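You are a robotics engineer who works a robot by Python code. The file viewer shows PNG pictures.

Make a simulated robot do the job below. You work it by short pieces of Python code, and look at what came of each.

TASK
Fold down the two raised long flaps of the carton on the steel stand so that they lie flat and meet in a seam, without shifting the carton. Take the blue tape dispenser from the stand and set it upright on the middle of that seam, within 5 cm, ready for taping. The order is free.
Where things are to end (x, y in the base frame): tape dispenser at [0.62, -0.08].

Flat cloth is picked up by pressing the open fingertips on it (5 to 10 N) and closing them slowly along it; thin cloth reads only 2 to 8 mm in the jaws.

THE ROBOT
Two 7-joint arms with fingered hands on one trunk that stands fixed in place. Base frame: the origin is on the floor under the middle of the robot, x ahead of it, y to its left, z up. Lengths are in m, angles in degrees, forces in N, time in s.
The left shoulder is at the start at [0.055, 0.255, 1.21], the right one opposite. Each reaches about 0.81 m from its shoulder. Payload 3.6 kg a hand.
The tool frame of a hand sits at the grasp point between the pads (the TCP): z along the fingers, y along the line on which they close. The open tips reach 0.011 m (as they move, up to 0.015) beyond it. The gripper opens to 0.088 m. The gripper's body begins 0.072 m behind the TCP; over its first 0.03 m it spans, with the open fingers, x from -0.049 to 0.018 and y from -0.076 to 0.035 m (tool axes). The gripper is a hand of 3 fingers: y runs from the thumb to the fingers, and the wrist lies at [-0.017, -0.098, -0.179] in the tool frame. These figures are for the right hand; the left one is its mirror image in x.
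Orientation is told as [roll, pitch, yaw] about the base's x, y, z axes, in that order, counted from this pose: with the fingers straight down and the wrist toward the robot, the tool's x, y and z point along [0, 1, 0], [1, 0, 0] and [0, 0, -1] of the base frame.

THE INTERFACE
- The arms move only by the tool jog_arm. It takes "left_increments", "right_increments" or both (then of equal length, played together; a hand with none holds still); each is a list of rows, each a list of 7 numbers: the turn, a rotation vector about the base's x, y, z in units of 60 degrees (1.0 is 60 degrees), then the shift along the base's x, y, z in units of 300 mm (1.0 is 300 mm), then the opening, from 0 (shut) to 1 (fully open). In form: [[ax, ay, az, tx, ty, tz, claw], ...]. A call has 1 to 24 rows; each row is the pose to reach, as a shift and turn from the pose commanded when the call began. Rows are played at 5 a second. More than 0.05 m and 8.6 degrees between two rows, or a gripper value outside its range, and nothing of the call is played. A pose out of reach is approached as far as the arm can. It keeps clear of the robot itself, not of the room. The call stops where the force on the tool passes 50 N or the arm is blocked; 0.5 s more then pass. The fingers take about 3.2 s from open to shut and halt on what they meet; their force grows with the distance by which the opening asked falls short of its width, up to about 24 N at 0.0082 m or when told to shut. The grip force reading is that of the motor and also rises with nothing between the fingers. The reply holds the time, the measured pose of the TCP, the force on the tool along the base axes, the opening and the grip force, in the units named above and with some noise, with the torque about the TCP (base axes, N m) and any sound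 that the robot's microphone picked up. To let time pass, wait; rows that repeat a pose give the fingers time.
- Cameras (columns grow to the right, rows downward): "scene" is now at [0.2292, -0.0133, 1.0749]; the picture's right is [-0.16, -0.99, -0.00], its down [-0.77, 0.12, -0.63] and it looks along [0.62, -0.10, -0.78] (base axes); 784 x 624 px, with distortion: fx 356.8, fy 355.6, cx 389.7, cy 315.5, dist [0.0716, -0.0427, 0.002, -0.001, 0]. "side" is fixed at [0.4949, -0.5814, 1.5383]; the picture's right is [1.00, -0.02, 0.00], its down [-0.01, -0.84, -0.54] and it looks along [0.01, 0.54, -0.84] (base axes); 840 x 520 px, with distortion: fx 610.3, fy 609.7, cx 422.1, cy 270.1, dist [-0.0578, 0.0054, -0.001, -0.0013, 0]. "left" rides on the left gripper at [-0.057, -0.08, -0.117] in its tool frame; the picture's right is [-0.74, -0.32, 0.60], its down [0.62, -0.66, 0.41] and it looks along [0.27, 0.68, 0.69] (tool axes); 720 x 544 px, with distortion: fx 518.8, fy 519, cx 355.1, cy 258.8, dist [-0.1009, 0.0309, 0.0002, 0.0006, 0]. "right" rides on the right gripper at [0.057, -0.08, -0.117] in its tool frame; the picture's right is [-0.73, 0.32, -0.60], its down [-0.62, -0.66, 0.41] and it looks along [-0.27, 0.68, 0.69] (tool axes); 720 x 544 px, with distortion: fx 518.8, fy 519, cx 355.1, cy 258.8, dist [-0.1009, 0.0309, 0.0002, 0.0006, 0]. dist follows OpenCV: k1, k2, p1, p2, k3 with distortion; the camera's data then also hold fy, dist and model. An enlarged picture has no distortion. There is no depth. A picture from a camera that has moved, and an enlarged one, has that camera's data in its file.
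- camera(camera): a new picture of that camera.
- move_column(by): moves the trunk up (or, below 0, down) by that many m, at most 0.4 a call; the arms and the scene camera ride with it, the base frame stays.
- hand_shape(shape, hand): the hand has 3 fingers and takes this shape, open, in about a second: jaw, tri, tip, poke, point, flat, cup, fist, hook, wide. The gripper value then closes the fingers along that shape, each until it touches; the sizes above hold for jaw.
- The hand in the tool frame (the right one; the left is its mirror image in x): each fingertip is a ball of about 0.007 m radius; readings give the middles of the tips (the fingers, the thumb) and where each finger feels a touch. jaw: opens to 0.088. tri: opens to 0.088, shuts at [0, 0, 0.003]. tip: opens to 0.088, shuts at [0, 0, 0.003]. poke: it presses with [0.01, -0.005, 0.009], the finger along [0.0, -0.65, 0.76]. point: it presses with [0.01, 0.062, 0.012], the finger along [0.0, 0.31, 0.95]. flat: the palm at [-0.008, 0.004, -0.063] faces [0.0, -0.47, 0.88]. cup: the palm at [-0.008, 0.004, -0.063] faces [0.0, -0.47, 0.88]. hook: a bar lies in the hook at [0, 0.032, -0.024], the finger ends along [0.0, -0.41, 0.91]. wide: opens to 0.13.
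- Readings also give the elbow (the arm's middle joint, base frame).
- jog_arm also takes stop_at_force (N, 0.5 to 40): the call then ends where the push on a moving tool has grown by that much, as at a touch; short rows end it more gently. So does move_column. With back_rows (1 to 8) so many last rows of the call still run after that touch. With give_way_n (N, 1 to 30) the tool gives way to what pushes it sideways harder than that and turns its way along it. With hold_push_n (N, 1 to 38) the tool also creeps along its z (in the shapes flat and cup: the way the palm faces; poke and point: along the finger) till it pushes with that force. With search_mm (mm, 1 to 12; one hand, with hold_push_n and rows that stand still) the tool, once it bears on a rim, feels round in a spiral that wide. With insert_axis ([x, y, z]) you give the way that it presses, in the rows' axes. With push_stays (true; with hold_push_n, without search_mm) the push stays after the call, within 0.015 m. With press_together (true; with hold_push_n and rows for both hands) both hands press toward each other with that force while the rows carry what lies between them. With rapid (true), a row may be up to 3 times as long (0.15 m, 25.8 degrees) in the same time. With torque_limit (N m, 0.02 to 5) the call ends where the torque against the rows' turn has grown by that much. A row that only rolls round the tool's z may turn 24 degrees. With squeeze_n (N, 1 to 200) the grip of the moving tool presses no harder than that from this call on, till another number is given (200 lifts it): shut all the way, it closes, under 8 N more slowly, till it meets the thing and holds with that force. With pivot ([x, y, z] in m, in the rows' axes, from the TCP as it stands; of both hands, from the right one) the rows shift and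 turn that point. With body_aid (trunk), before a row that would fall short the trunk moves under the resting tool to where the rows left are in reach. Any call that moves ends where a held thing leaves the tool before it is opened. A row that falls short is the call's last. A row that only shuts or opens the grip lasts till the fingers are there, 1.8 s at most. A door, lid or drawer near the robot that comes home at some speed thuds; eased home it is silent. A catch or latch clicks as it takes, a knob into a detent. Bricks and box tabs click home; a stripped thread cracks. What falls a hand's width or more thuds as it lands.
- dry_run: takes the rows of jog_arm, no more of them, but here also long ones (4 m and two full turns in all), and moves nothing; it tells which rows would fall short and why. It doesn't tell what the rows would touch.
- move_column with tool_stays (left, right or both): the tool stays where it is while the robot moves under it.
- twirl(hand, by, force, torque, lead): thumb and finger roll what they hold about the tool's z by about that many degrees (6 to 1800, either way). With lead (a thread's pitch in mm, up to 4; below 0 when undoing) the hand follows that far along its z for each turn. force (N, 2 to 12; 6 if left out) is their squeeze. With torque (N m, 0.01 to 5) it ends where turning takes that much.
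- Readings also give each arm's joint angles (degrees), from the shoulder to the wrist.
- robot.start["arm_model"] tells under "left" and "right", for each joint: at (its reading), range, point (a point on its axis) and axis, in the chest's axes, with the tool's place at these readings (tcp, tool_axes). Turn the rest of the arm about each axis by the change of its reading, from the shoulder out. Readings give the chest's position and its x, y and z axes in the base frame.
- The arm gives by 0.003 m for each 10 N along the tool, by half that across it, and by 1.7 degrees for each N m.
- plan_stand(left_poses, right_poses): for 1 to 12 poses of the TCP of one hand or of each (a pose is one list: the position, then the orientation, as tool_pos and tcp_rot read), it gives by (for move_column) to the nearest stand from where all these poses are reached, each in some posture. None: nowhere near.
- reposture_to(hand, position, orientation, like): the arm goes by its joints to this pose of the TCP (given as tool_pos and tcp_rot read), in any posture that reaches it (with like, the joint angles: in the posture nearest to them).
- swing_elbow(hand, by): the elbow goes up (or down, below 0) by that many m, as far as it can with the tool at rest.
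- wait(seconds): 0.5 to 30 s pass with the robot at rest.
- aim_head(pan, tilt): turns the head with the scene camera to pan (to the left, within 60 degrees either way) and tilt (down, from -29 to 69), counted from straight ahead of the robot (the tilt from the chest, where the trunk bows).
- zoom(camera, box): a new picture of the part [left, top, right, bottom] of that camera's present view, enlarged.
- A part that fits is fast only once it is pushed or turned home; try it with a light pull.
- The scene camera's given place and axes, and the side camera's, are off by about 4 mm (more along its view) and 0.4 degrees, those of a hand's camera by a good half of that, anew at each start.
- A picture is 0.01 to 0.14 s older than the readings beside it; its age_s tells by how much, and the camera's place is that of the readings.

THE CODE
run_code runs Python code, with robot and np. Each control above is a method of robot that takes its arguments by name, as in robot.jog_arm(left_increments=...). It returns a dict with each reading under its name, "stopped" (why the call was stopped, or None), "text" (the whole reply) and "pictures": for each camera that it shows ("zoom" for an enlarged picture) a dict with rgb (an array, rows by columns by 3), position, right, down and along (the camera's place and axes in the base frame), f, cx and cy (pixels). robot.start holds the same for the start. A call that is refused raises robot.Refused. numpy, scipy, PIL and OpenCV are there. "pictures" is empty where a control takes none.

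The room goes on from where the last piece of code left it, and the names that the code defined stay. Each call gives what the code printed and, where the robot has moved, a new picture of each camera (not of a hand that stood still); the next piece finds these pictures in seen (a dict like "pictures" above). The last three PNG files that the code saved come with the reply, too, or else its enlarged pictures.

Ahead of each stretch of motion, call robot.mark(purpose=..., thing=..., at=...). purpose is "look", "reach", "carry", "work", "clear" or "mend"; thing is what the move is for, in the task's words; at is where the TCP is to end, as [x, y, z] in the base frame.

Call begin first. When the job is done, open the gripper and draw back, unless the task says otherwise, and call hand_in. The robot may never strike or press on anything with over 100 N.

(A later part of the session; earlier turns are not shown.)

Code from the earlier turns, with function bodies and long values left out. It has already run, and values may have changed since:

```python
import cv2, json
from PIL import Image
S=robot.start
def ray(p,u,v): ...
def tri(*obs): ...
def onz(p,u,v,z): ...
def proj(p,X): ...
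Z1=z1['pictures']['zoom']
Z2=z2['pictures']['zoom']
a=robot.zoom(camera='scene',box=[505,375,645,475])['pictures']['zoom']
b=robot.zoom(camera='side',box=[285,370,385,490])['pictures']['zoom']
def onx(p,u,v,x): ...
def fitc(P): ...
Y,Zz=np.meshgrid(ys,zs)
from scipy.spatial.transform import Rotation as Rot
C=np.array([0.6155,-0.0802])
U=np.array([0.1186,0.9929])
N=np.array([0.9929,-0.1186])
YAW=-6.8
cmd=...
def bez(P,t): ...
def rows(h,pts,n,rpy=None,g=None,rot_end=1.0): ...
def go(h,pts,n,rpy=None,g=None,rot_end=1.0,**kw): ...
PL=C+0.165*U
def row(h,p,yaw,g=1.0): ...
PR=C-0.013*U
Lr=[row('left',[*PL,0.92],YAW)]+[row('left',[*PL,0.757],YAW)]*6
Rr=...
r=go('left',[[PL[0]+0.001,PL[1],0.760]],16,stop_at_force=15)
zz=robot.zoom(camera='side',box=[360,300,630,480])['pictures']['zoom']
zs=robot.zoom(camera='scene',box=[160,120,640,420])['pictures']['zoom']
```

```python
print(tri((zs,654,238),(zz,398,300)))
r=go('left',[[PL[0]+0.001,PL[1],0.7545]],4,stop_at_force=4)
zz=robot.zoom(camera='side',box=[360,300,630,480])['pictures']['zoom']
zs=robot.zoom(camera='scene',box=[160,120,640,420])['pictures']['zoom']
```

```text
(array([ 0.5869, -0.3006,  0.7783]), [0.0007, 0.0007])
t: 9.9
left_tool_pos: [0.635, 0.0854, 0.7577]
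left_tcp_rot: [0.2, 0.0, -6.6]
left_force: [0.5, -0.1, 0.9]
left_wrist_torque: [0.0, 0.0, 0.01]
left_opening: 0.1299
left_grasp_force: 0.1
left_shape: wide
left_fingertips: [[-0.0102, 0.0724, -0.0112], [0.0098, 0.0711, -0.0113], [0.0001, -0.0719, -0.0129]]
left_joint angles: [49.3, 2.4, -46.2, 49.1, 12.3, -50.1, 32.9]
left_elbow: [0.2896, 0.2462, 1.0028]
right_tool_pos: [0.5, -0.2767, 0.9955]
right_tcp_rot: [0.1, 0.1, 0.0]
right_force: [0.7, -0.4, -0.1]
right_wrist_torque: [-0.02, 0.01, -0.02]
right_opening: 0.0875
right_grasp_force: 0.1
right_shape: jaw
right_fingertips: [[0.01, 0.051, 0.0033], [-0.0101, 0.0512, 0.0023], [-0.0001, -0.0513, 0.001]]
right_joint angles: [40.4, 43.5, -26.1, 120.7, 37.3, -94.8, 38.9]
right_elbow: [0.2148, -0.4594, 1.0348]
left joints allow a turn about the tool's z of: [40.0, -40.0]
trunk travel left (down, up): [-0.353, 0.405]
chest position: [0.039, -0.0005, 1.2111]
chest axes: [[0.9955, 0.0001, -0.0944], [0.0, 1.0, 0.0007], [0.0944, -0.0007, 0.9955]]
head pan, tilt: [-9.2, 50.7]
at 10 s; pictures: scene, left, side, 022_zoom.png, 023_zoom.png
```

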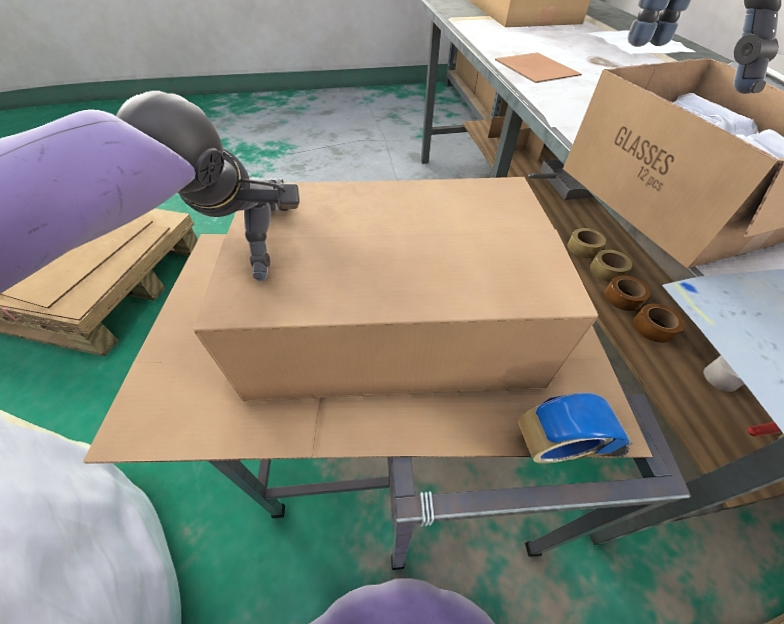

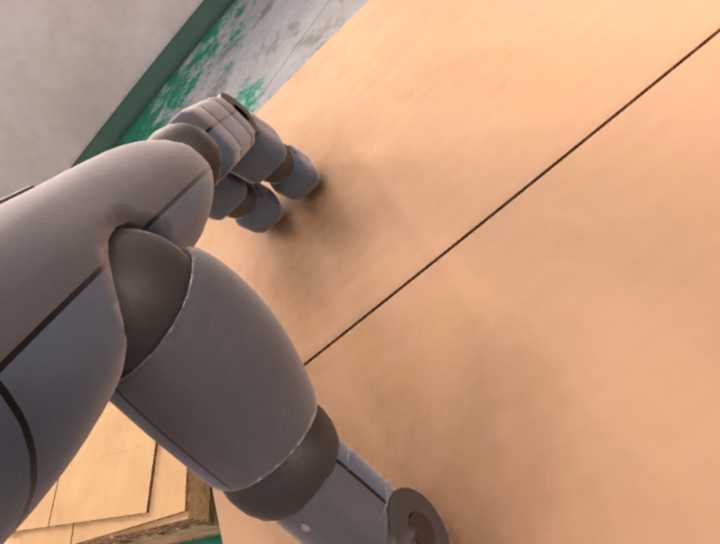

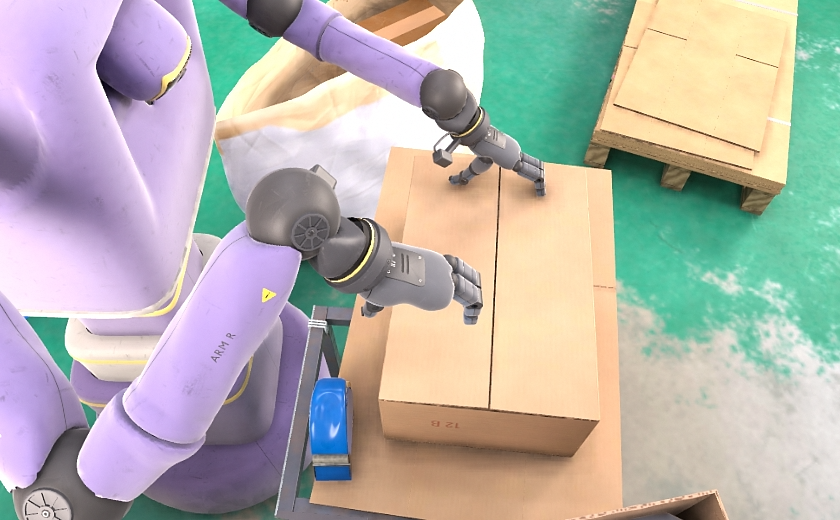

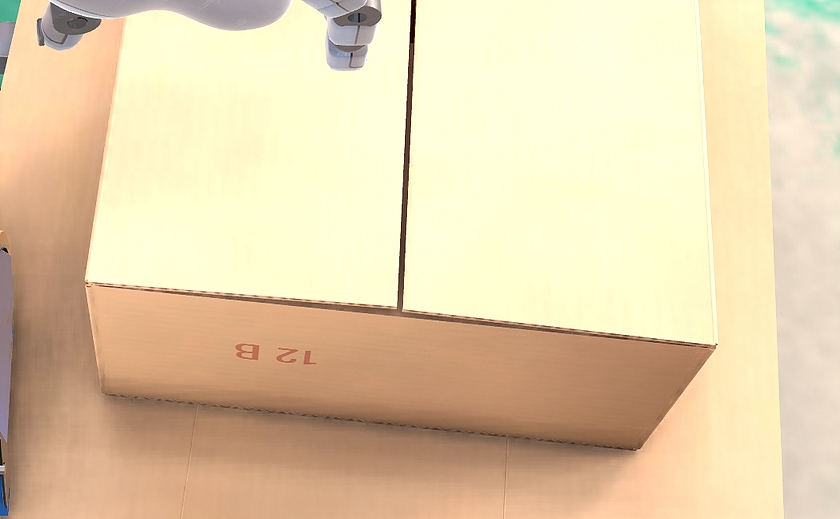

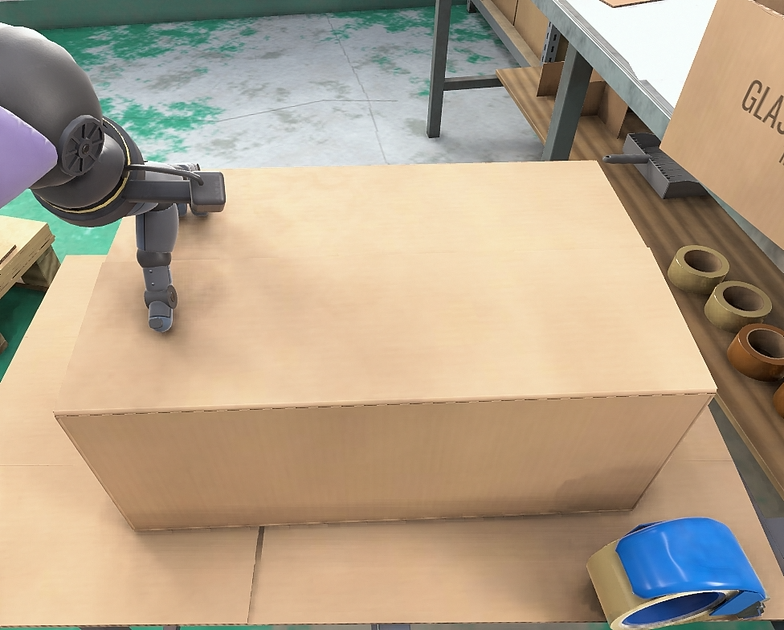

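```python
G=np.array([0.365,-0.289,0.648])
pts=[[0.41,-0.286,0.92],[G[0],G[1],0.87],[G[0],G[1],0.715]]
rr,_=rows('right',pts,12)
t=robot.dry_run(right_increments=rr)['text'];print(t)
if t.startswith('every row'):
    r=go('left',[[PL[0]+0.001,PL[1],0.7515]],3,stop_at_force=4)
    robot.mark(purpose='reach',thing='blue tape dispenser',at=[float(x) for x in G])
    r=go('right',pts,12)
    a2=robot.zoom(camera='scene',box=[490,340,700,510])['pictures']['zoom']
    b2=robot.zoom(camera='side',box=[260,350,410,500])['pictures']['zoom']
```

```text
every row is in reach
right fingertips at the last pose, as now bent (base frame): [[0.415, -0.278, 0.713], [0.415, -0.298, 0.713], [0.313, -0.288, 0.715]]
t: 10.8
left_tool_pos: [0.6361, 0.0844, 0.7543]
left_tcp_rot: [0.3, -0.1, -6.6]
left_force: [-0.9, 0.5, 1.2]
left_wrist_torque: [0.01, -0.06, 0.0]
left_opening: 0.1299
left_grasp_force: 0.1
left_shape: wide
left_fingertips: [[-0.0102, 0.0724, -0.0112], [0.0098, 0.0711, -0.0113], [0.0001, -0.0719, -0.0129]]
left_touch: [[-0.0107, 0.0721, -0.0049], [0.0095, 0.0716, -0.0043], -]
left_joint angles: [49.4, 2.0, -46.2, 47.9, 12.1, -49.3, 32.9]
left_elbow: [0.2892, 0.2445, 0.9982]
right_tool_pos: [0.4999, -0.2767, 0.9956]
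right_tcp_rot: [0.1, 0.1, 0.0]
right_force: [-0.5, 1.1, -0.2]
right_wrist_torque: [-0.03, -0.01, 0.02]
right_opening: 0.0875
right_grasp_force: 0.1
right_shape: jaw
right_fingertips: [[0.01, 0.051, 0.0033], [-0.0101, 0.0512, 0.0023], [-0.0001, -0.0513, 0.001]]
right_joint angles: [40.4, 43.5, -26.1, 120.7, 37.3, -94.8, 38.9]
right_elbow: [0.2148, -0.4594, 1.0348]
left joints allow a turn about the tool's z of: [30.0, -40.0]
trunk travel left (down, up): [-0.353, 0.405]
chest position: [0.0388, -0.0005, 1.2112]
chest axes: [[0.9955, 0.0001, -0.0943], [0.0, 1.0, 0.0007], [0.0943, -0.0007, 0.9955]]
head pan, tilt: [-9.2, 50.7]
heard: thud, thud
t: 14.3
left_tool_pos: [0.6359, 0.0842, 0.7543]
left_tcp_rot: [0.2, -0.1, -6.6]
left_force: [0.5, -0.7, 1.2]
left_wrist_torque: [0.02, -0.06, 0.04]
left_opening: 0.1299
left_grasp_force: 0.0
left_shape: wide
left_fingertips: [[-0.0102, 0.0724, -0.0112], [0.0098, 0.0711, -0.0113], [0.0001, -0.0719, -0.0129]]
left_touch: [[-0.01, 0.0715, -0.0035], [0.0098, 0.0723, -0.0043], -]
left_joint angles: [49.5, 1.9, -46.3, 47.5, 12.1, -48.9, 32.9]
left_elbow: [0.2858, 0.2441, 1.0003]
right_tool_pos: [0.365, -0.288, 0.7155]
right_tcp_rot: [0.1, 0.1, 0.0]
right_force: [-0.8, 0.0, 0.5]
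right_wrist_torque: [0.03, -0.01, 0.0]
right_opening: 0.0875
right_grasp_force: 0.0
right_shape: jaw
right_fingertips: [[0.01, 0.051, 0.0033], [-0.0101, 0.0512, 0.0023], [0.0, -0.0519, 0.0014]]
right_joint angles: [-5.3, 44.7, -30.3, 113.0, 2.7, -51.8, 50.4]
right_elbow: [0.0347, -0.4605, 0.9802]
right joints allow a turn about the tool's z of: [110.0, -50.0]
trunk travel left (down, up): [-0.353, 0.405]
chest position: [0.0387, -0.0013, 1.2111]
chest axes: [[0.9956, 0.0001, -0.0934], [0.0, 1.0, 0.0008], [0.0934, -0.0008, 0.9956]]
head pan, tilt: [-9.2, 50.7]
at 14 s; pictures: scene, right, left, side, 028_zoom.png, 029_zoom.png
```

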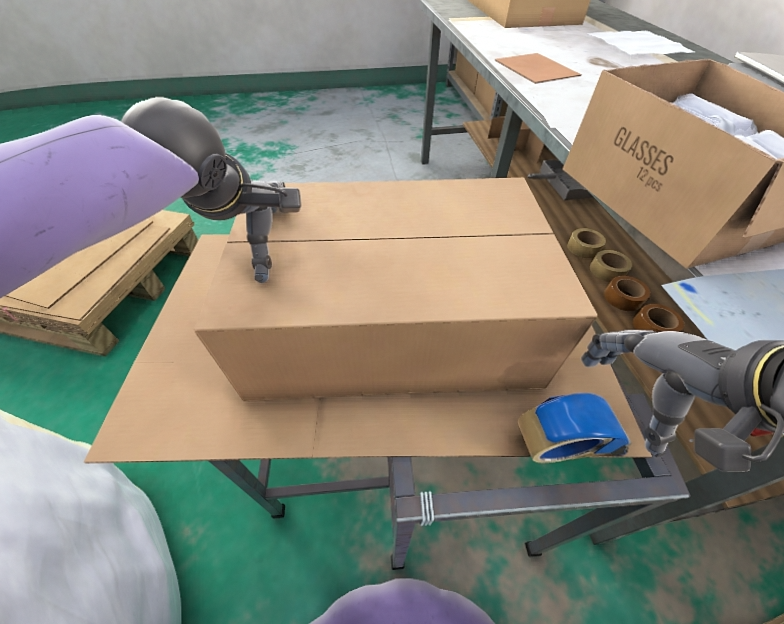

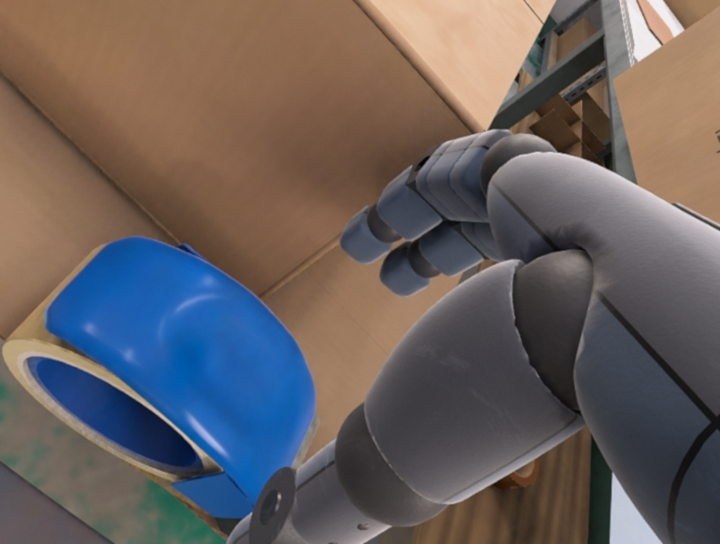

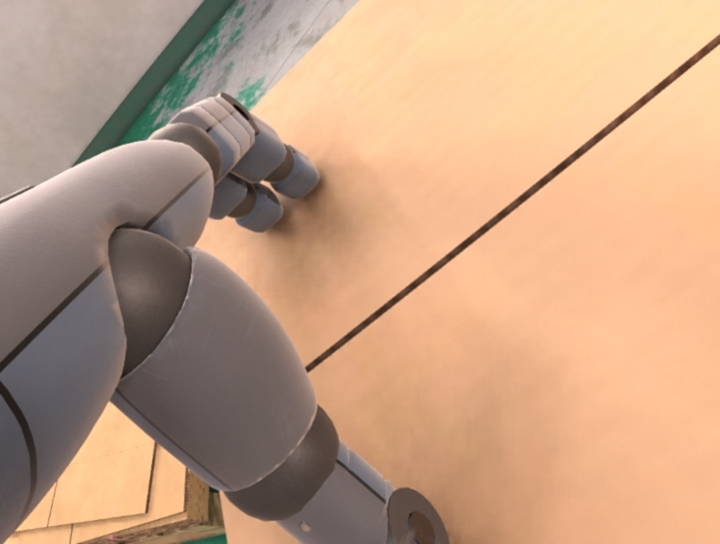

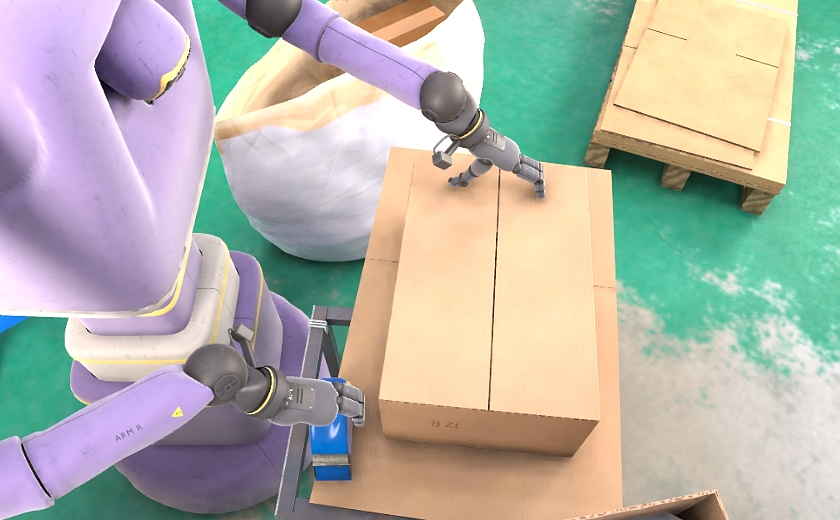

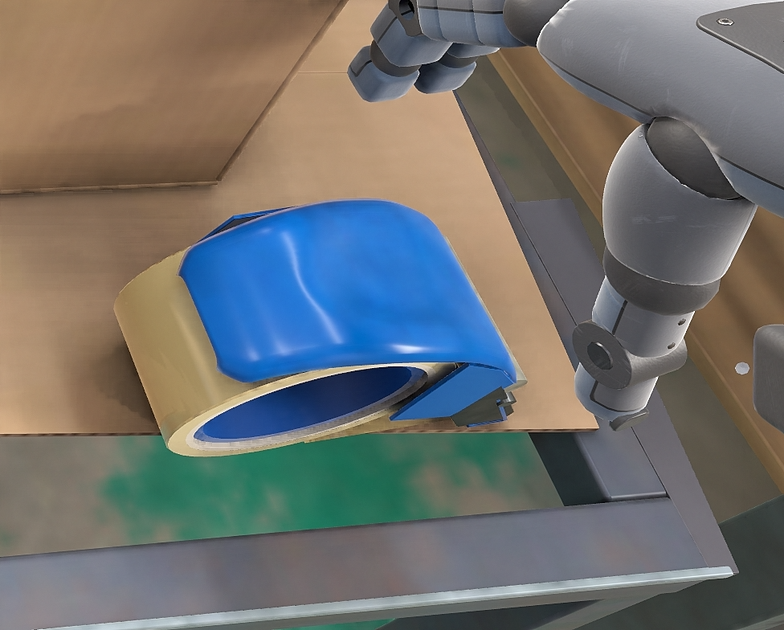

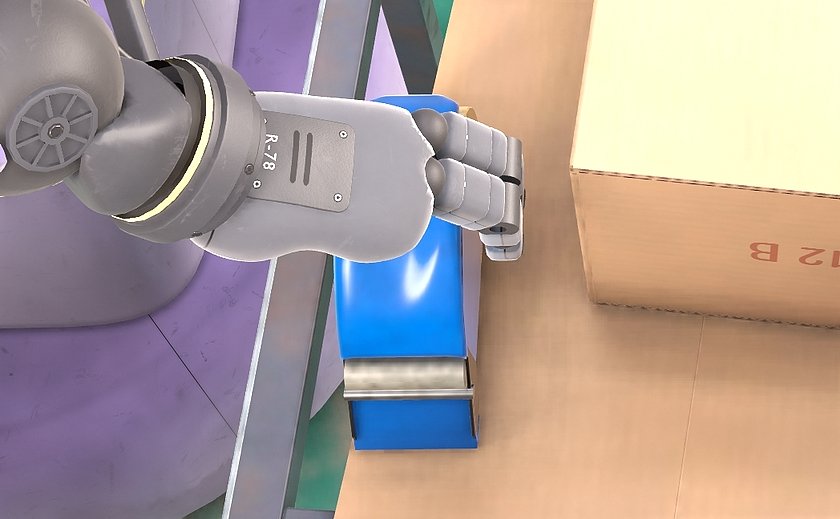

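```python
R1=seen['right']
rz=robot.zoom(camera='right',box=[0,220,340,544])['pictures']['zoom']
print('far plate corner',tri((R1,184,244),(b,477,76)),tri((R1,184,244),(b,477,76),(a,260,160)))
print('near plate low corner',tri((R1,170,484),(a,502,474)))
print('hood back far',tri((R1,103,245),(Z2,428,66),(Z1,215,240)))
print('box corner',tri((R1,260,297),(Z2,585,287),(Z1,263,124)))
def rect(p,x):
    uv=proj(p,np.c_[np.full(Y.size,x),Y.ravel(),Zz.ravel()]).reshape(640,800,2).astype(np.float32)
    im=cv2.remap(p['rgb'],uv[...,0],uv[...,1],cv2.INTER_LINEAR)
    for y in np.arange(-0.18,-0.37,-0.02):
        u=int((-0.17-y)*4000);cv2.line(im,(u,0),(u,639),(255,255,255),1);cv2.putText(im,f'{y:.2f}',(u+2,14),0,0.45,(255,0,0),1)
    for z in np.arange(0.6,0.74,0.02):
        v=int((0.74-z)*4000);cv2.line(im,(0,v),(799,v),(255,255,255),1);cv2.putText(im,f'{z:.2f}',(2,v-2),0,0.45,(255,0,0),1)
    return im
Image.fromarray(rect(rz,0.340)).save('rect2.png');Image.fromarray(rz['rgb']).save('rz.png')
```

```text
far plate corner (array([ 0.3898, -0.2311,  0.6745]), [0.0002, 0.0002]) (array([ 0.3903, -0.2324,  0.6782]), [0.0028, 0.0004, 0.0028])
near plate low corner (array([ 0.3351, -0.2829,  0.6249]), [0.002, 0.002])
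hood back far (array([ 0.3779, -0.2119,  0.6671]), [0.0034, 0.0005, 0.003])
box corner (array([ 0.4432, -0.2821,  0.5944]), [0.0032, 0.0026, 0.0018])
at 14 s; pictures: rect2.png, rz.png
```

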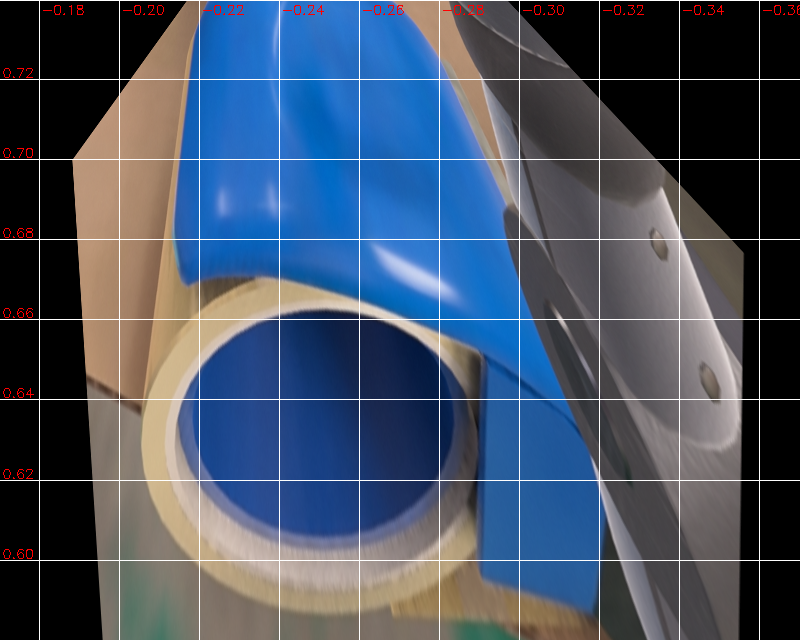

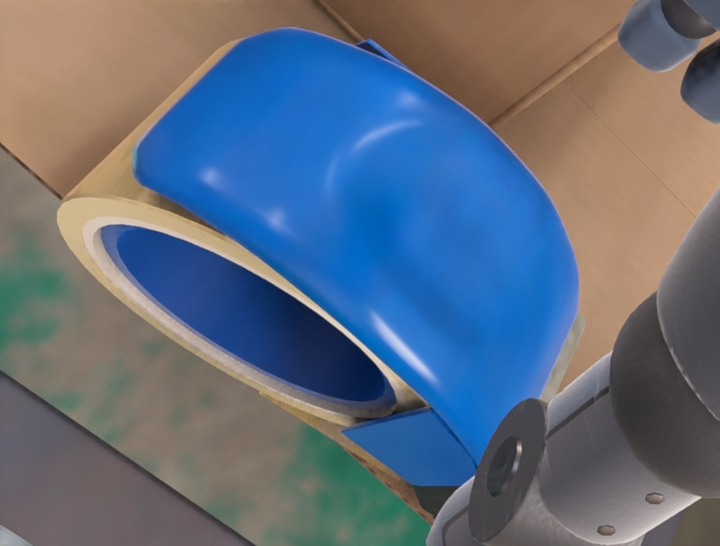

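```python
G=np.array([0.364,-0.295,0.640])
robot.mark(purpose='reach',thing='blue tape dispenser',at=[float(x) for x in G])
r=go('right',[[G[0],G[1],0.69],G],7,g=0.85)
res=robot.jog_arm(right_increments=[[0,0,0,0,0,0,0.6],[0,0,0,0,0,0,0.0]]);cmd['right']['g']=0.0
print(res['text'])
a3=robot.zoom(camera='scene',box=[490,340,700,510])['pictures']['zoom']
b3=robot.zoom(camera='side',box=[260,350,410,500])['pictures']['zoom']
```

```text
t: 16.1
left_tool_pos: [0.6359, 0.0842, 0.7543]
left_tcp_rot: [0.2, -0.2, -6.6]
left_force: [-0.7, 0.1, 1.1]
left_wrist_torque: [-0.02, -0.06, 0.0]
left_opening: 0.1298
left_grasp_force: 0.0
left_shape: wide
left_fingertips: [[-0.0102, 0.0724, -0.0112], [0.0098, 0.0711, -0.0113], [0.0001, -0.0719, -0.0129]]
left_touch: [[-0.0096, 0.0721, -0.0039], [0.0104, 0.0726, -0.0039], -]
left_joint angles: [49.5, 1.9, -46.3, 47.5, 12.1, -48.9, 32.9]
left_elbow: [0.2858, 0.2441, 1.0003]
right_tool_pos: [0.3639, -0.2947, 0.6412]
right_tcp_rot: [0.2, 0.1, 0.0]
right_force: [0.2, -0.4, -0.3]
right_wrist_torque: [-0.01, 0.01, -0.01]
right_opening: 0.0769
right_grasp_force: 0.1
right_shape: jaw
right_fingertips: [[0.0103, 0.045, 0.0031], [-0.0098, 0.0449, 0.0035], [0.0005, -0.0442, 0.0022]]
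right_joint angles: [-4.2, 37.7, -32.0, 96.2, -2.4, -39.2, 49.7]
right_elbow: [0.039, -0.4333, 0.9521]
right joints allow a turn about the tool's z of: [80.0, -40.0]
trunk travel left (down, up): [-0.353, 0.405]
chest position: [0.0387, -0.0013, 1.2111]
chest axes: [[0.9956, 0.0001, -0.0934], [0.0, 1.0, 0.0007], [0.0934, -0.0007, 0.9956]]
head pan, tilt: [-9.2, 50.7]
t: 17.6
left_tool_pos: [0.6359, 0.0842, 0.7542]
left_tcp_rot: [0.2, -0.1, -6.6]
left_force: [0.4, -0.5, 1.0]
left_mean force: [-0.25, 0.01, 1.21]
left_wrist_torque: [-0.01, -0.06, 0.02]
left_opening: 0.1299
left_grasp_force: 0.2
left_shape: wide
left_fingertips: [[-0.0102, 0.0724, -0.0112], [0.0098, 0.0711, -0.0113], [0.0001, -0.0719, -0.0129]]
left_touch: [[-0.0096, 0.0715, -0.0047], [0.0105, 0.0719, -0.0041], -]
left_joint angles: [49.5, 1.9, -46.3, 47.5, 12.1, -48.9, 32.9]
left_elbow: [0.2887, 0.2437, 1.0002]
right_tool_pos: [0.3641, -0.2947, 0.6409]
right_tcp_rot: [0.2, 0.0, 0.0]
right_force: [1.2, 0.6, 0.3]
right_mean force: [0.18, 0.01, 0.05]
right_wrist_torque: [-0.03, -0.12, -0.01]
right_opening: 0.047
right_grasp_force: 23.6
right_shape: jaw
right_fingertips: [[0.0093, 0.0337, 0.0035], [-0.0104, 0.0332, 0.0023], [-0.0003, -0.0319, 0.0034]]
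right_touch: [[0.01, 0.0281, 0.0042], [-0.0087, 0.0289, 0.0038], [0.0002, -0.0274, 0.0024]]
right_joint angles: [-4.3, 37.6, -31.9, 96.1, -2.7, -39.1, 49.8]
right_elbow: [0.039, -0.4333, 0.9521]
right joints allow a turn about the tool's z of: [80.0, -40.0]
trunk travel left (down, up): [-0.353, 0.405]
chest position: [0.0388, -0.0013, 1.2111]
chest axes: [[0.9956, 0.0001, -0.0935], [0.0, 1.0, 0.0008], [0.0935, -0.0008, 0.9956]]
head pan, tilt: [-9.2, 50.7]
at 18 s; pictures: scene, right, side, 034_zoom.png, 035_zoom.png
```

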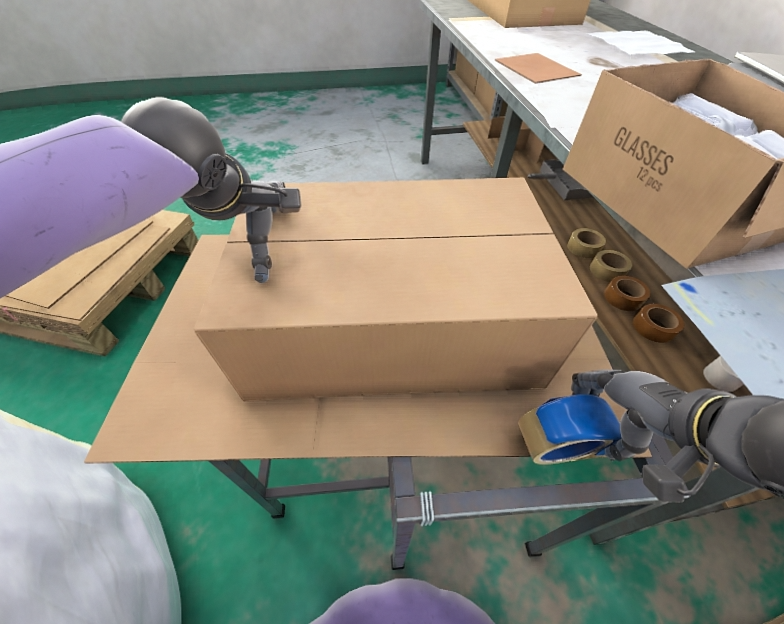

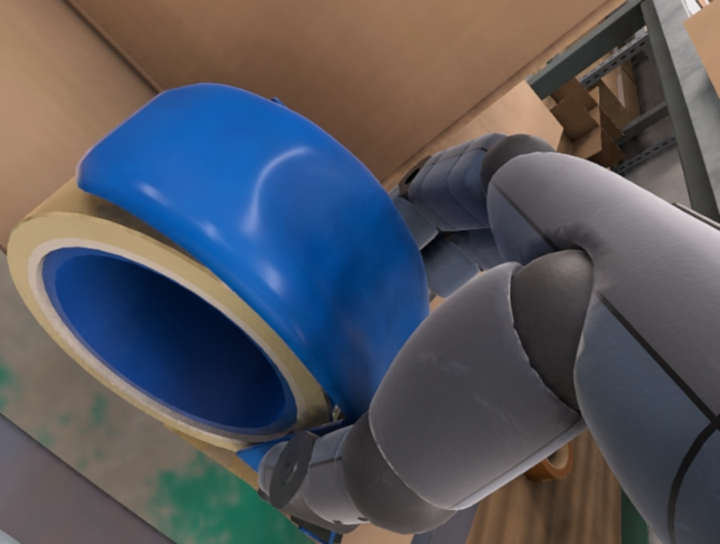

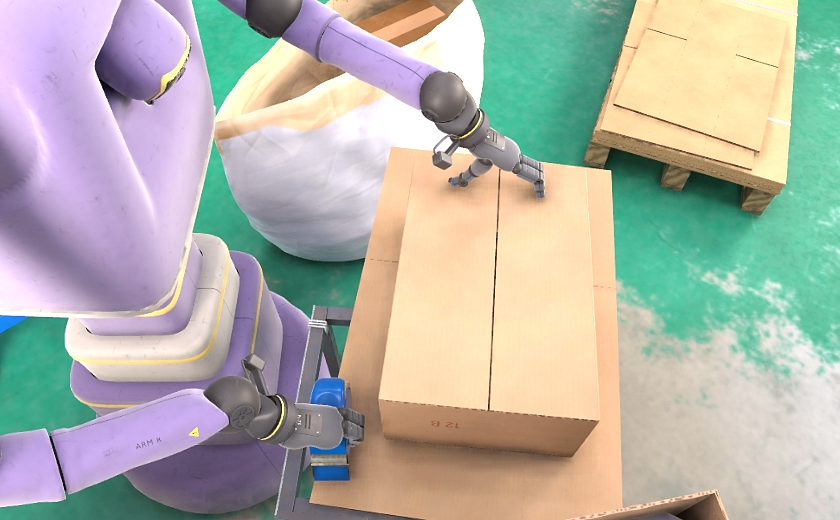

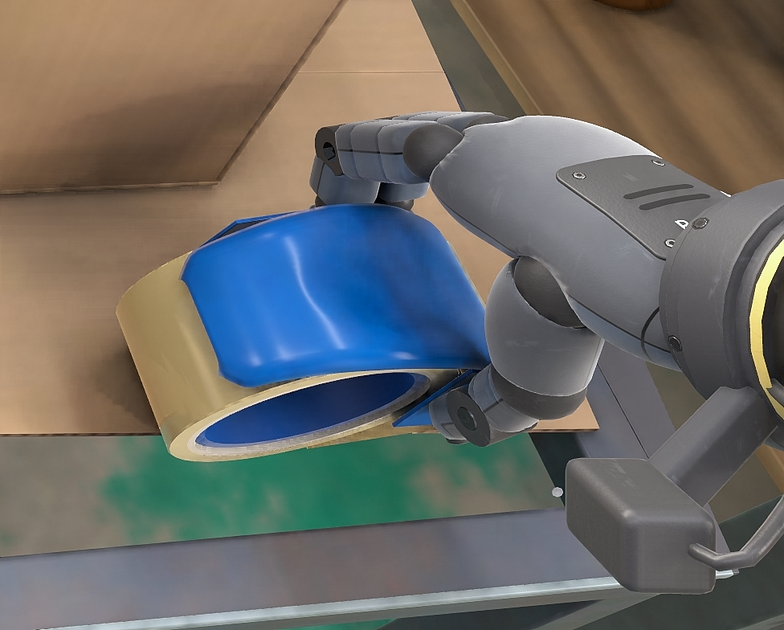

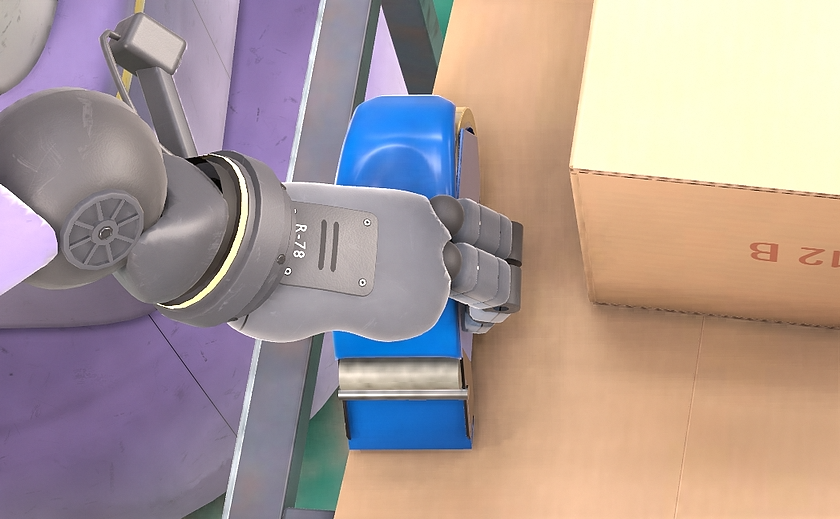

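```python
Rg=seen['right']
PR=C-0.027*U
pts=[[0.362,-0.295,0.86],[0.34,-0.295,0.95],[0.50,-0.19,0.90],[*PR,0.92],[*PR,0.845]]
rr,_=rows('right',pts,20,rpy=[0,0,YAW])
print((np.array(rr)[:,3:6]*0.3+cmd['right']['p']).round(3))
t=robot.dry_run(right_increments=rr)['text'];print(t)
if t.startswith('every row'):
    robot.mark(purpose='carry',thing='blue tape dispenser',at=[float(PR[0]),float(PR[1]),0.808])
    r=go('right',pts,20,rpy=[0,0,YAW])
    a4=robot.zoom(camera='scene',box=[300,90,540,290])['pictures']['zoom']
    b4=robot.zoom(camera='side',box=[410,190,590,350])['pictures']['zoom']
```

```text
[[ 0.364 -0.295  0.644]
 [ 0.364 -0.295  0.655]
 [ 0.364 -0.295  0.673]
 [ 0.363 -0.295  0.697]
 [ 0.363 -0.294  0.726]
 [ 0.363 -0.293  0.759]
 [ 0.365 -0.29   0.794]
 [ 0.372 -0.284  0.832]
 [ 0.387 -0.271  0.866]
 [ 0.413 -0.251  0.891]
 [ 0.444 -0.228  0.902]
 [ 0.477 -0.204  0.906]
 [ 0.508 -0.182  0.906]
 [ 0.537 -0.161  0.902]
 [ 0.563 -0.142  0.896]
 [ 0.585 -0.126  0.887]
 [ 0.602 -0.115  0.875]
 [ 0.61  -0.109  0.86 ]
 [ 0.612 -0.107  0.849]
 [ 0.612 -0.107  0.845]]
every row is in reach
right fingertips at the last pose, as now bent (base frame): [[0.645, -0.1, 0.843], [0.643, -0.12, 0.843], [0.58, -0.102, 0.843]]
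t: 22.1
left_tool_pos: [0.6361, 0.0845, 0.7543]
left_tcp_rot: [0.2, -0.2, -6.6]
left_force: [-1.0, 0.0, 0.7]
left_wrist_torque: [0.02, -0.08, -0.02]
left_opening: 0.1296
left_grasp_force: 0.0
left_shape: wide
left_fingertips: [[-0.0102, 0.0724, -0.0112], [0.0098, 0.0711, -0.0113], [0.0001, -0.0719, -0.0129]]
left_touch: [[-0.0098, 0.0724, -0.0047], [0.0094, 0.0712, -0.004], -]
left_joint angles: [49.3, 2.1, -46.3, 48.1, 12.0, -49.2, 33.0]
left_elbow: [0.2864, 0.2453, 1.0011]
right_tool_pos: [0.6122, -0.1043, 0.8456]
right_tcp_rot: [0.0, 0.2, -6.8]
right_force: [-0.9, 0.5, -2.9]
right_wrist_torque: [-0.04, 0.03, -0.02]
right_opening: 0.0458
right_grasp_force: 23.5
right_shape: jaw
right_fingertips: [[0.0093, 0.0337, 0.0035], [-0.0104, 0.0332, 0.0023], [0.0012, -0.0319, 0.0024]]
right_touch: [[0.0103, 0.0287, 0.0036], [-0.0092, 0.0282, 0.0044], [0.0014, -0.0262, 0.0018]]
right_joint angles: [46.4, 8.0, -42.4, 75.5, 6.0, -76.0, 45.9]
right_elbow: [0.2761, -0.2744, 0.988]
right joints allow a turn about the tool's z of: [70.0, -90.0]
trunk travel left (down, up): [-0.353, 0.405]
chest position: [0.0397, -0.0006, 1.2103]
chest axes: [[0.9955, 0.0001, -0.0945], [0.0, 1.0, 0.0002], [0.0945, -0.0002, 0.9955]]
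head pan, tilt: [-9.2, 50.7]
at 22 s; pictures: scene, right, side, 039_zoom.png, 040_zoom.png
```

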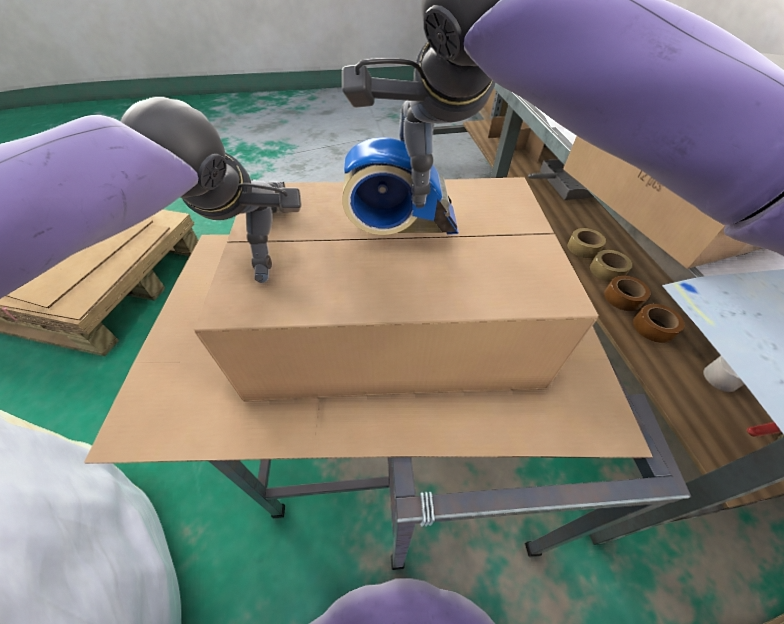

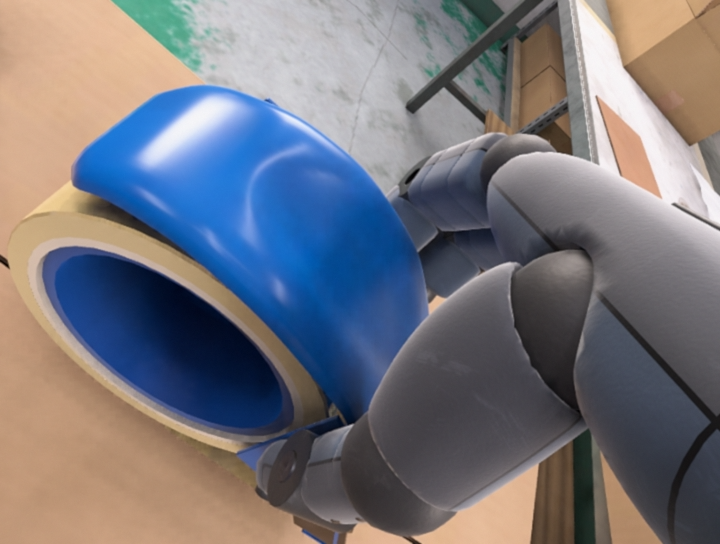

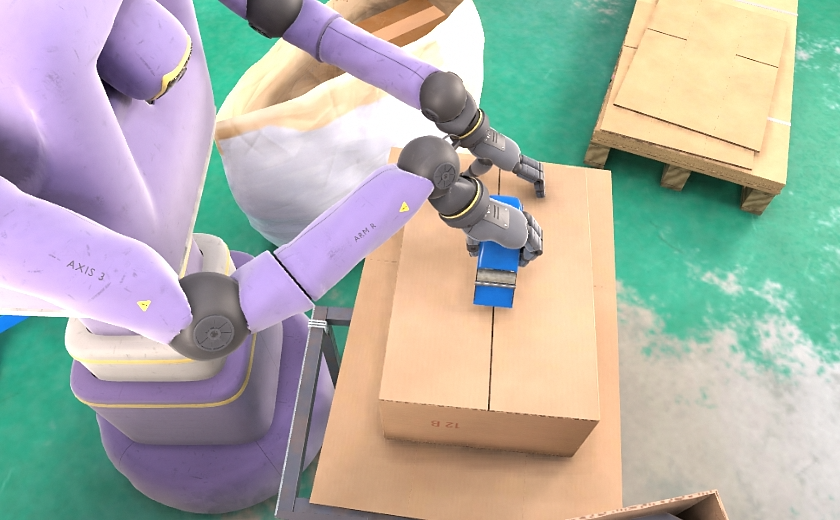

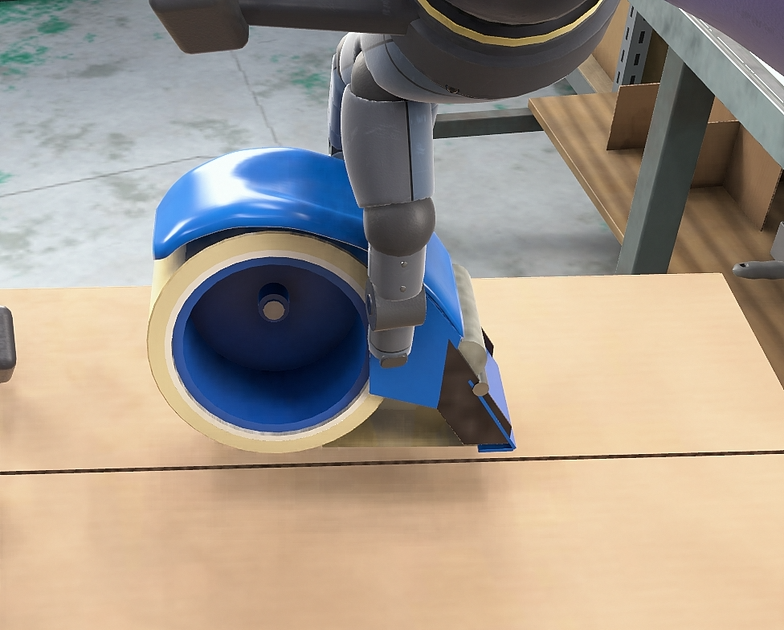

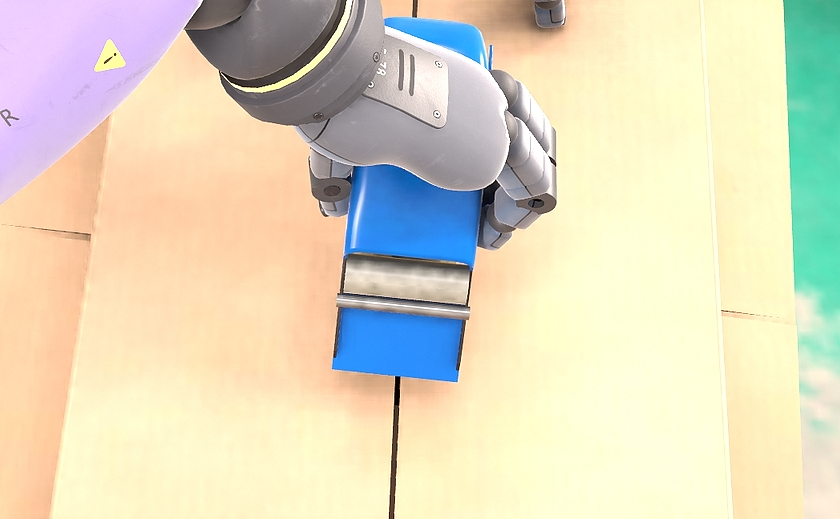

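```python
f,_=tri((a4,515,449),(b4,332,369));f2=onz(b4,458,381,f[2]);m=(f+f2)/2
s1=onz(b4,398,380,0.761);s2=onz(b4,391,518,0.761)
print(f,f2,'foot off seam',(m[:2]-C)@N,'seam',(s1[:2]-C)@N,(s2[:2]-C)@N)
dn=float(np.clip((s1[:2]-C)@N-(m[:2]-C)@N,-0.004,0.004))
T=PR+dn*N
r=go('right',[[*T,0.805]],12,stop_at_force=3.5)
a5=robot.zoom(camera='scene',box=[300,110,540,310])['pictures']['zoom']
b5=robot.zoom(camera='side',box=[410,190,590,350])['pictures']['zoom']
```

```text
[ 0.5747 -0.1562  0.7918] [ 0.6289 -0.1635  0.7918] foot off seam -0.004156240000000046 seam -0.00043278000000009483 -0.0009469100000000252
t: 24.5
left_tool_pos: [0.6362, 0.0846, 0.7543]
left_tcp_rot: [0.2, -0.2, -6.6]
left_force: [-0.1, -0.8, 1.3]
left_wrist_torque: [-0.01, -0.09, 0.01]
left_opening: 0.1295
left_grasp_force: 0.1
left_shape: wide
left_fingertips: [[-0.0102, 0.0724, -0.0112], [0.0098, 0.0711, -0.0113], [0.0001, -0.0719, -0.0129]]
left_touch: [[-0.0101, 0.0725, -0.0045], [0.0096, 0.0715, -0.0043], -]
left_joint angles: [49.3, 2.1, -46.3, 48.3, 12.0, -49.3, 33.0]
left_elbow: [0.2868, 0.2479, 1.0008]
right_tool_pos: [0.6147, -0.1054, 0.8176]
right_tcp_rot: [0.3, 0.2, -6.8]
right_force: [0.6, -0.1, -1.6]
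right_wrist_torque: [0.01, -0.01, -0.01]
right_opening: 0.0451
right_grasp_force: 24.4
right_shape: jaw
right_fingertips: [[0.0093, 0.0337, 0.0035], [-0.0104, 0.0332, 0.0023], [0.0002, -0.0331, 0.0019]]
right_touch: [[0.0104, 0.0279, 0.0029], [-0.0094, 0.0276, 0.003], [-0.0006, -0.0268, 0.0022]]
right_joint angles: [45.9, 7.6, -43.9, 70.9, 5.7, -71.1, 47.3]
right_elbow: [0.2756, -0.2763, 0.9872]
right joints allow a turn about the tool's z of: [60.0, -80.0]
trunk travel left (down, up): [-0.353, 0.404]
chest position: [0.0398, -0.0005, 1.2098]
chest axes: [[0.9955, 0.0, -0.0947], [0.0, 1.0, 0.0001], [0.0947, -0.0001, 0.9955]]
head pan, tilt: [-9.2, 50.7]
stopped in row 10 (right hand): the force on the tool changed by as much as was asked; the commanded pose now lies on the row's line, as far along as the tool got
at 25 s; pictures: scene, right, side, 043_zoom.png, 044_zoom.png
```

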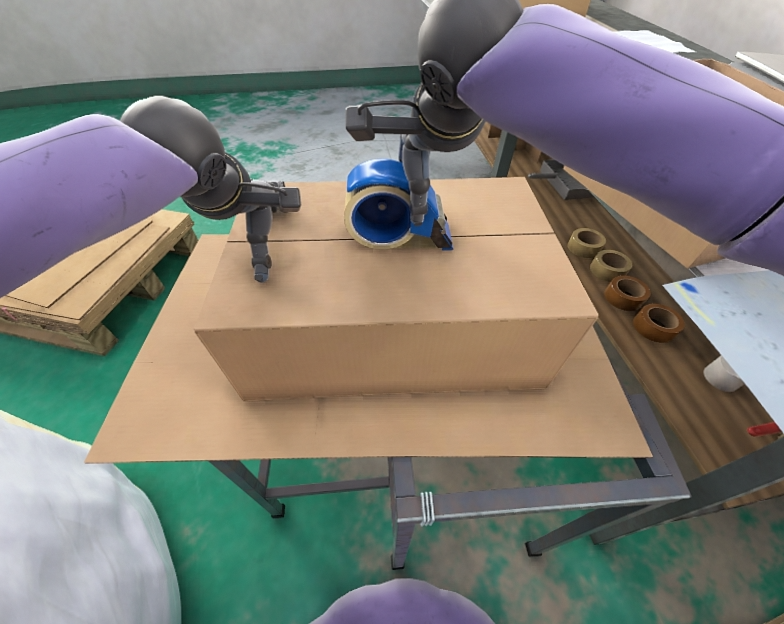

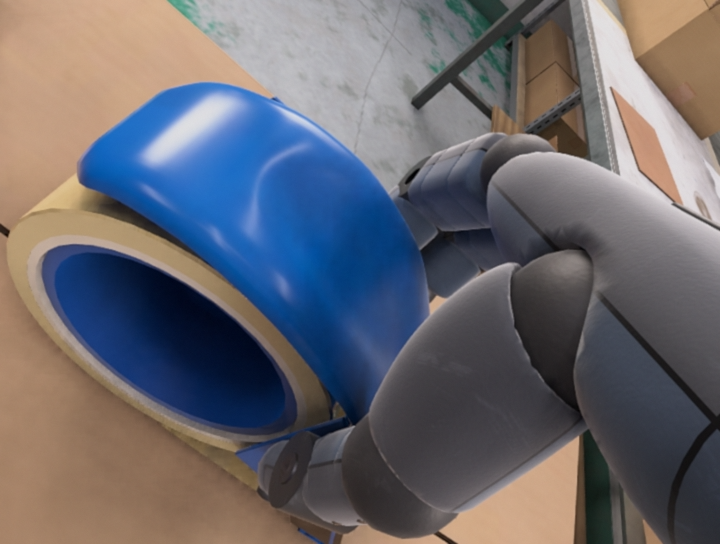

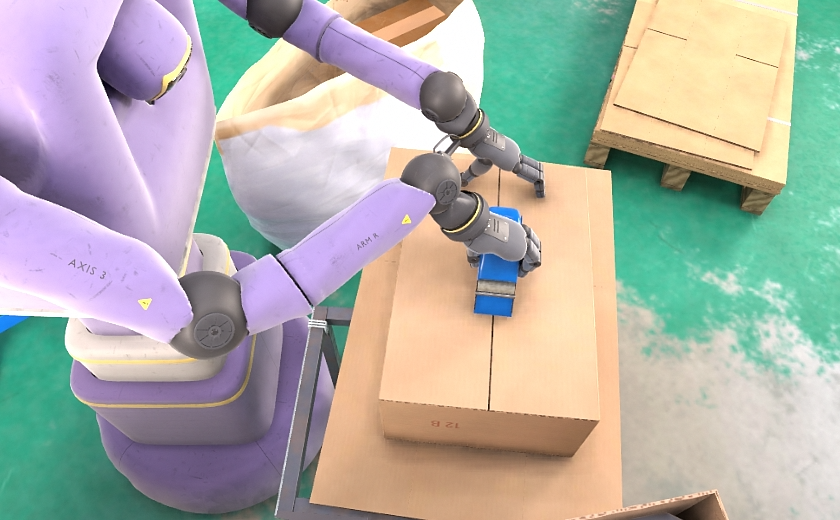

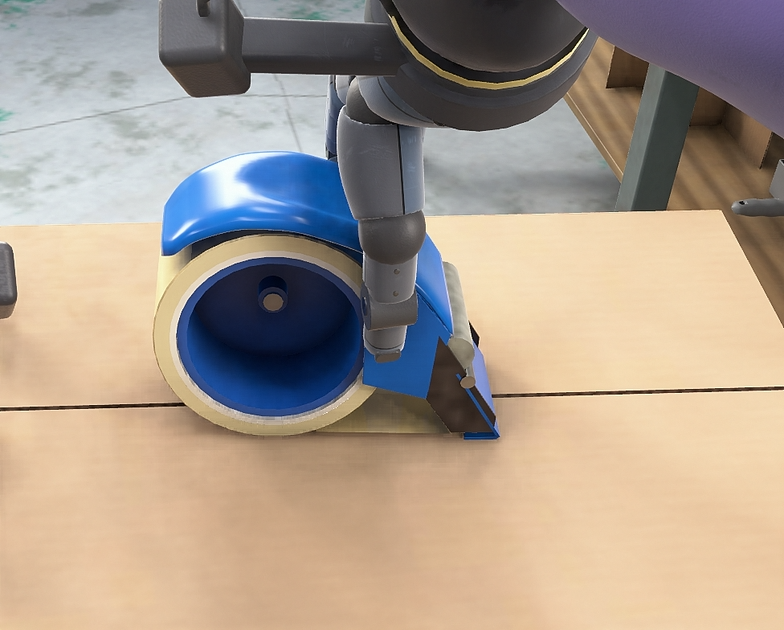

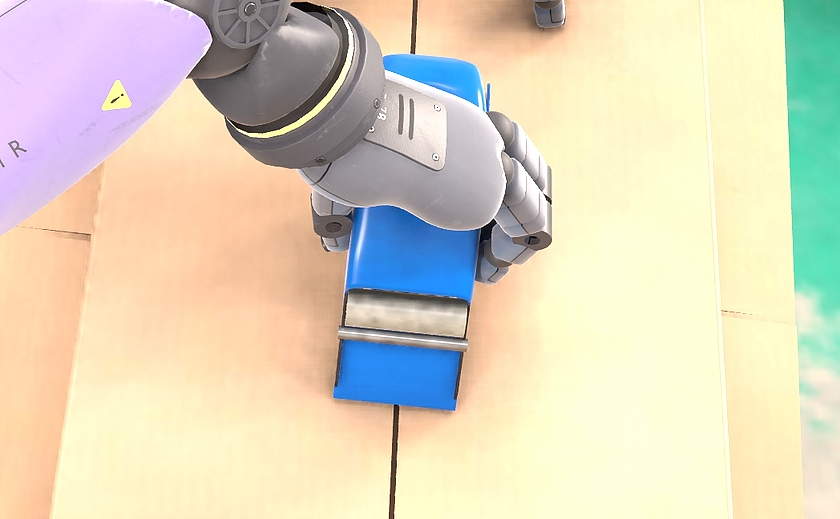

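```python
print(tri((a5,499,438),(b5,333,398)))
robot.mark(purpose='clear',thing='blue tape dispenser',at=[0.52,-0.24,0.97])
res=robot.jog_arm(right_increments=[[0,0,0,0,0,-0.001/0.3,0.55],[0,0,0,0,0,-0.001/0.3,1.0]]);cmd['right']['g']=1.0;cmd['right']['p']=np.array(res['right_tool_pos'],float)
print(res['text'])
```

```text
(array([ 0.5774, -0.1546,  0.7629]), [0.0005, 0.0005])
t: 25.9
left_tool_pos: [0.6361, 0.0846, 0.7542]
left_tcp_rot: [0.2, -0.1, -6.6]
left_force: [-0.2, -0.5, 1.7]
left_wrist_torque: [-0.03, -0.09, -0.02]
left_opening: 0.1299
left_grasp_force: 0.1
left_shape: wide
left_fingertips: [[-0.0102, 0.0724, -0.0112], [0.0098, 0.0711, -0.0113], [0.0001, -0.0719, -0.0129]]
left_touch: [[-0.0103, 0.0716, -0.0049], [0.0102, 0.0714, -0.0045], -]
left_joint angles: [49.3, 2.1, -46.3, 48.1, 12.0, -49.3, 33.0]
left_elbow: [0.2868, 0.2479, 1.0008]
right_tool_pos: [0.6148, -0.1054, 0.8175]
right_tcp_rot: [0.2, 0.1, -6.8]
right_force: [-0.2, 0.6, 0.1]
right_wrist_torque: [0.02, -0.01, 0.04]
right_opening: 0.0871
right_grasp_force: 0.0
right_shape: jaw
right_fingertips: [[0.01, 0.0512, 0.0043], [-0.0105, 0.0513, 0.0034], [0.0008, -0.0519, 0.0013]]
right_joint angles: [45.9, 7.6, -43.9, 70.6, 5.6, -70.8, 47.3]
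right_elbow: [0.2756, -0.2763, 0.9872]
right joints allow a turn about the tool's z of: [60.0, -80.0]
trunk travel left (down, up): [-0.353, 0.404]
chest position: [0.0396, -0.0005, 1.2098]
chest axes: [[0.9955, 0.0, -0.0946], [0.0, 1.0, 0.0001], [0.0946, -0.0001, 0.9955]]
head pan, tilt: [-9.2, 50.7]
at 26 s; pictures: scene, right, side
```

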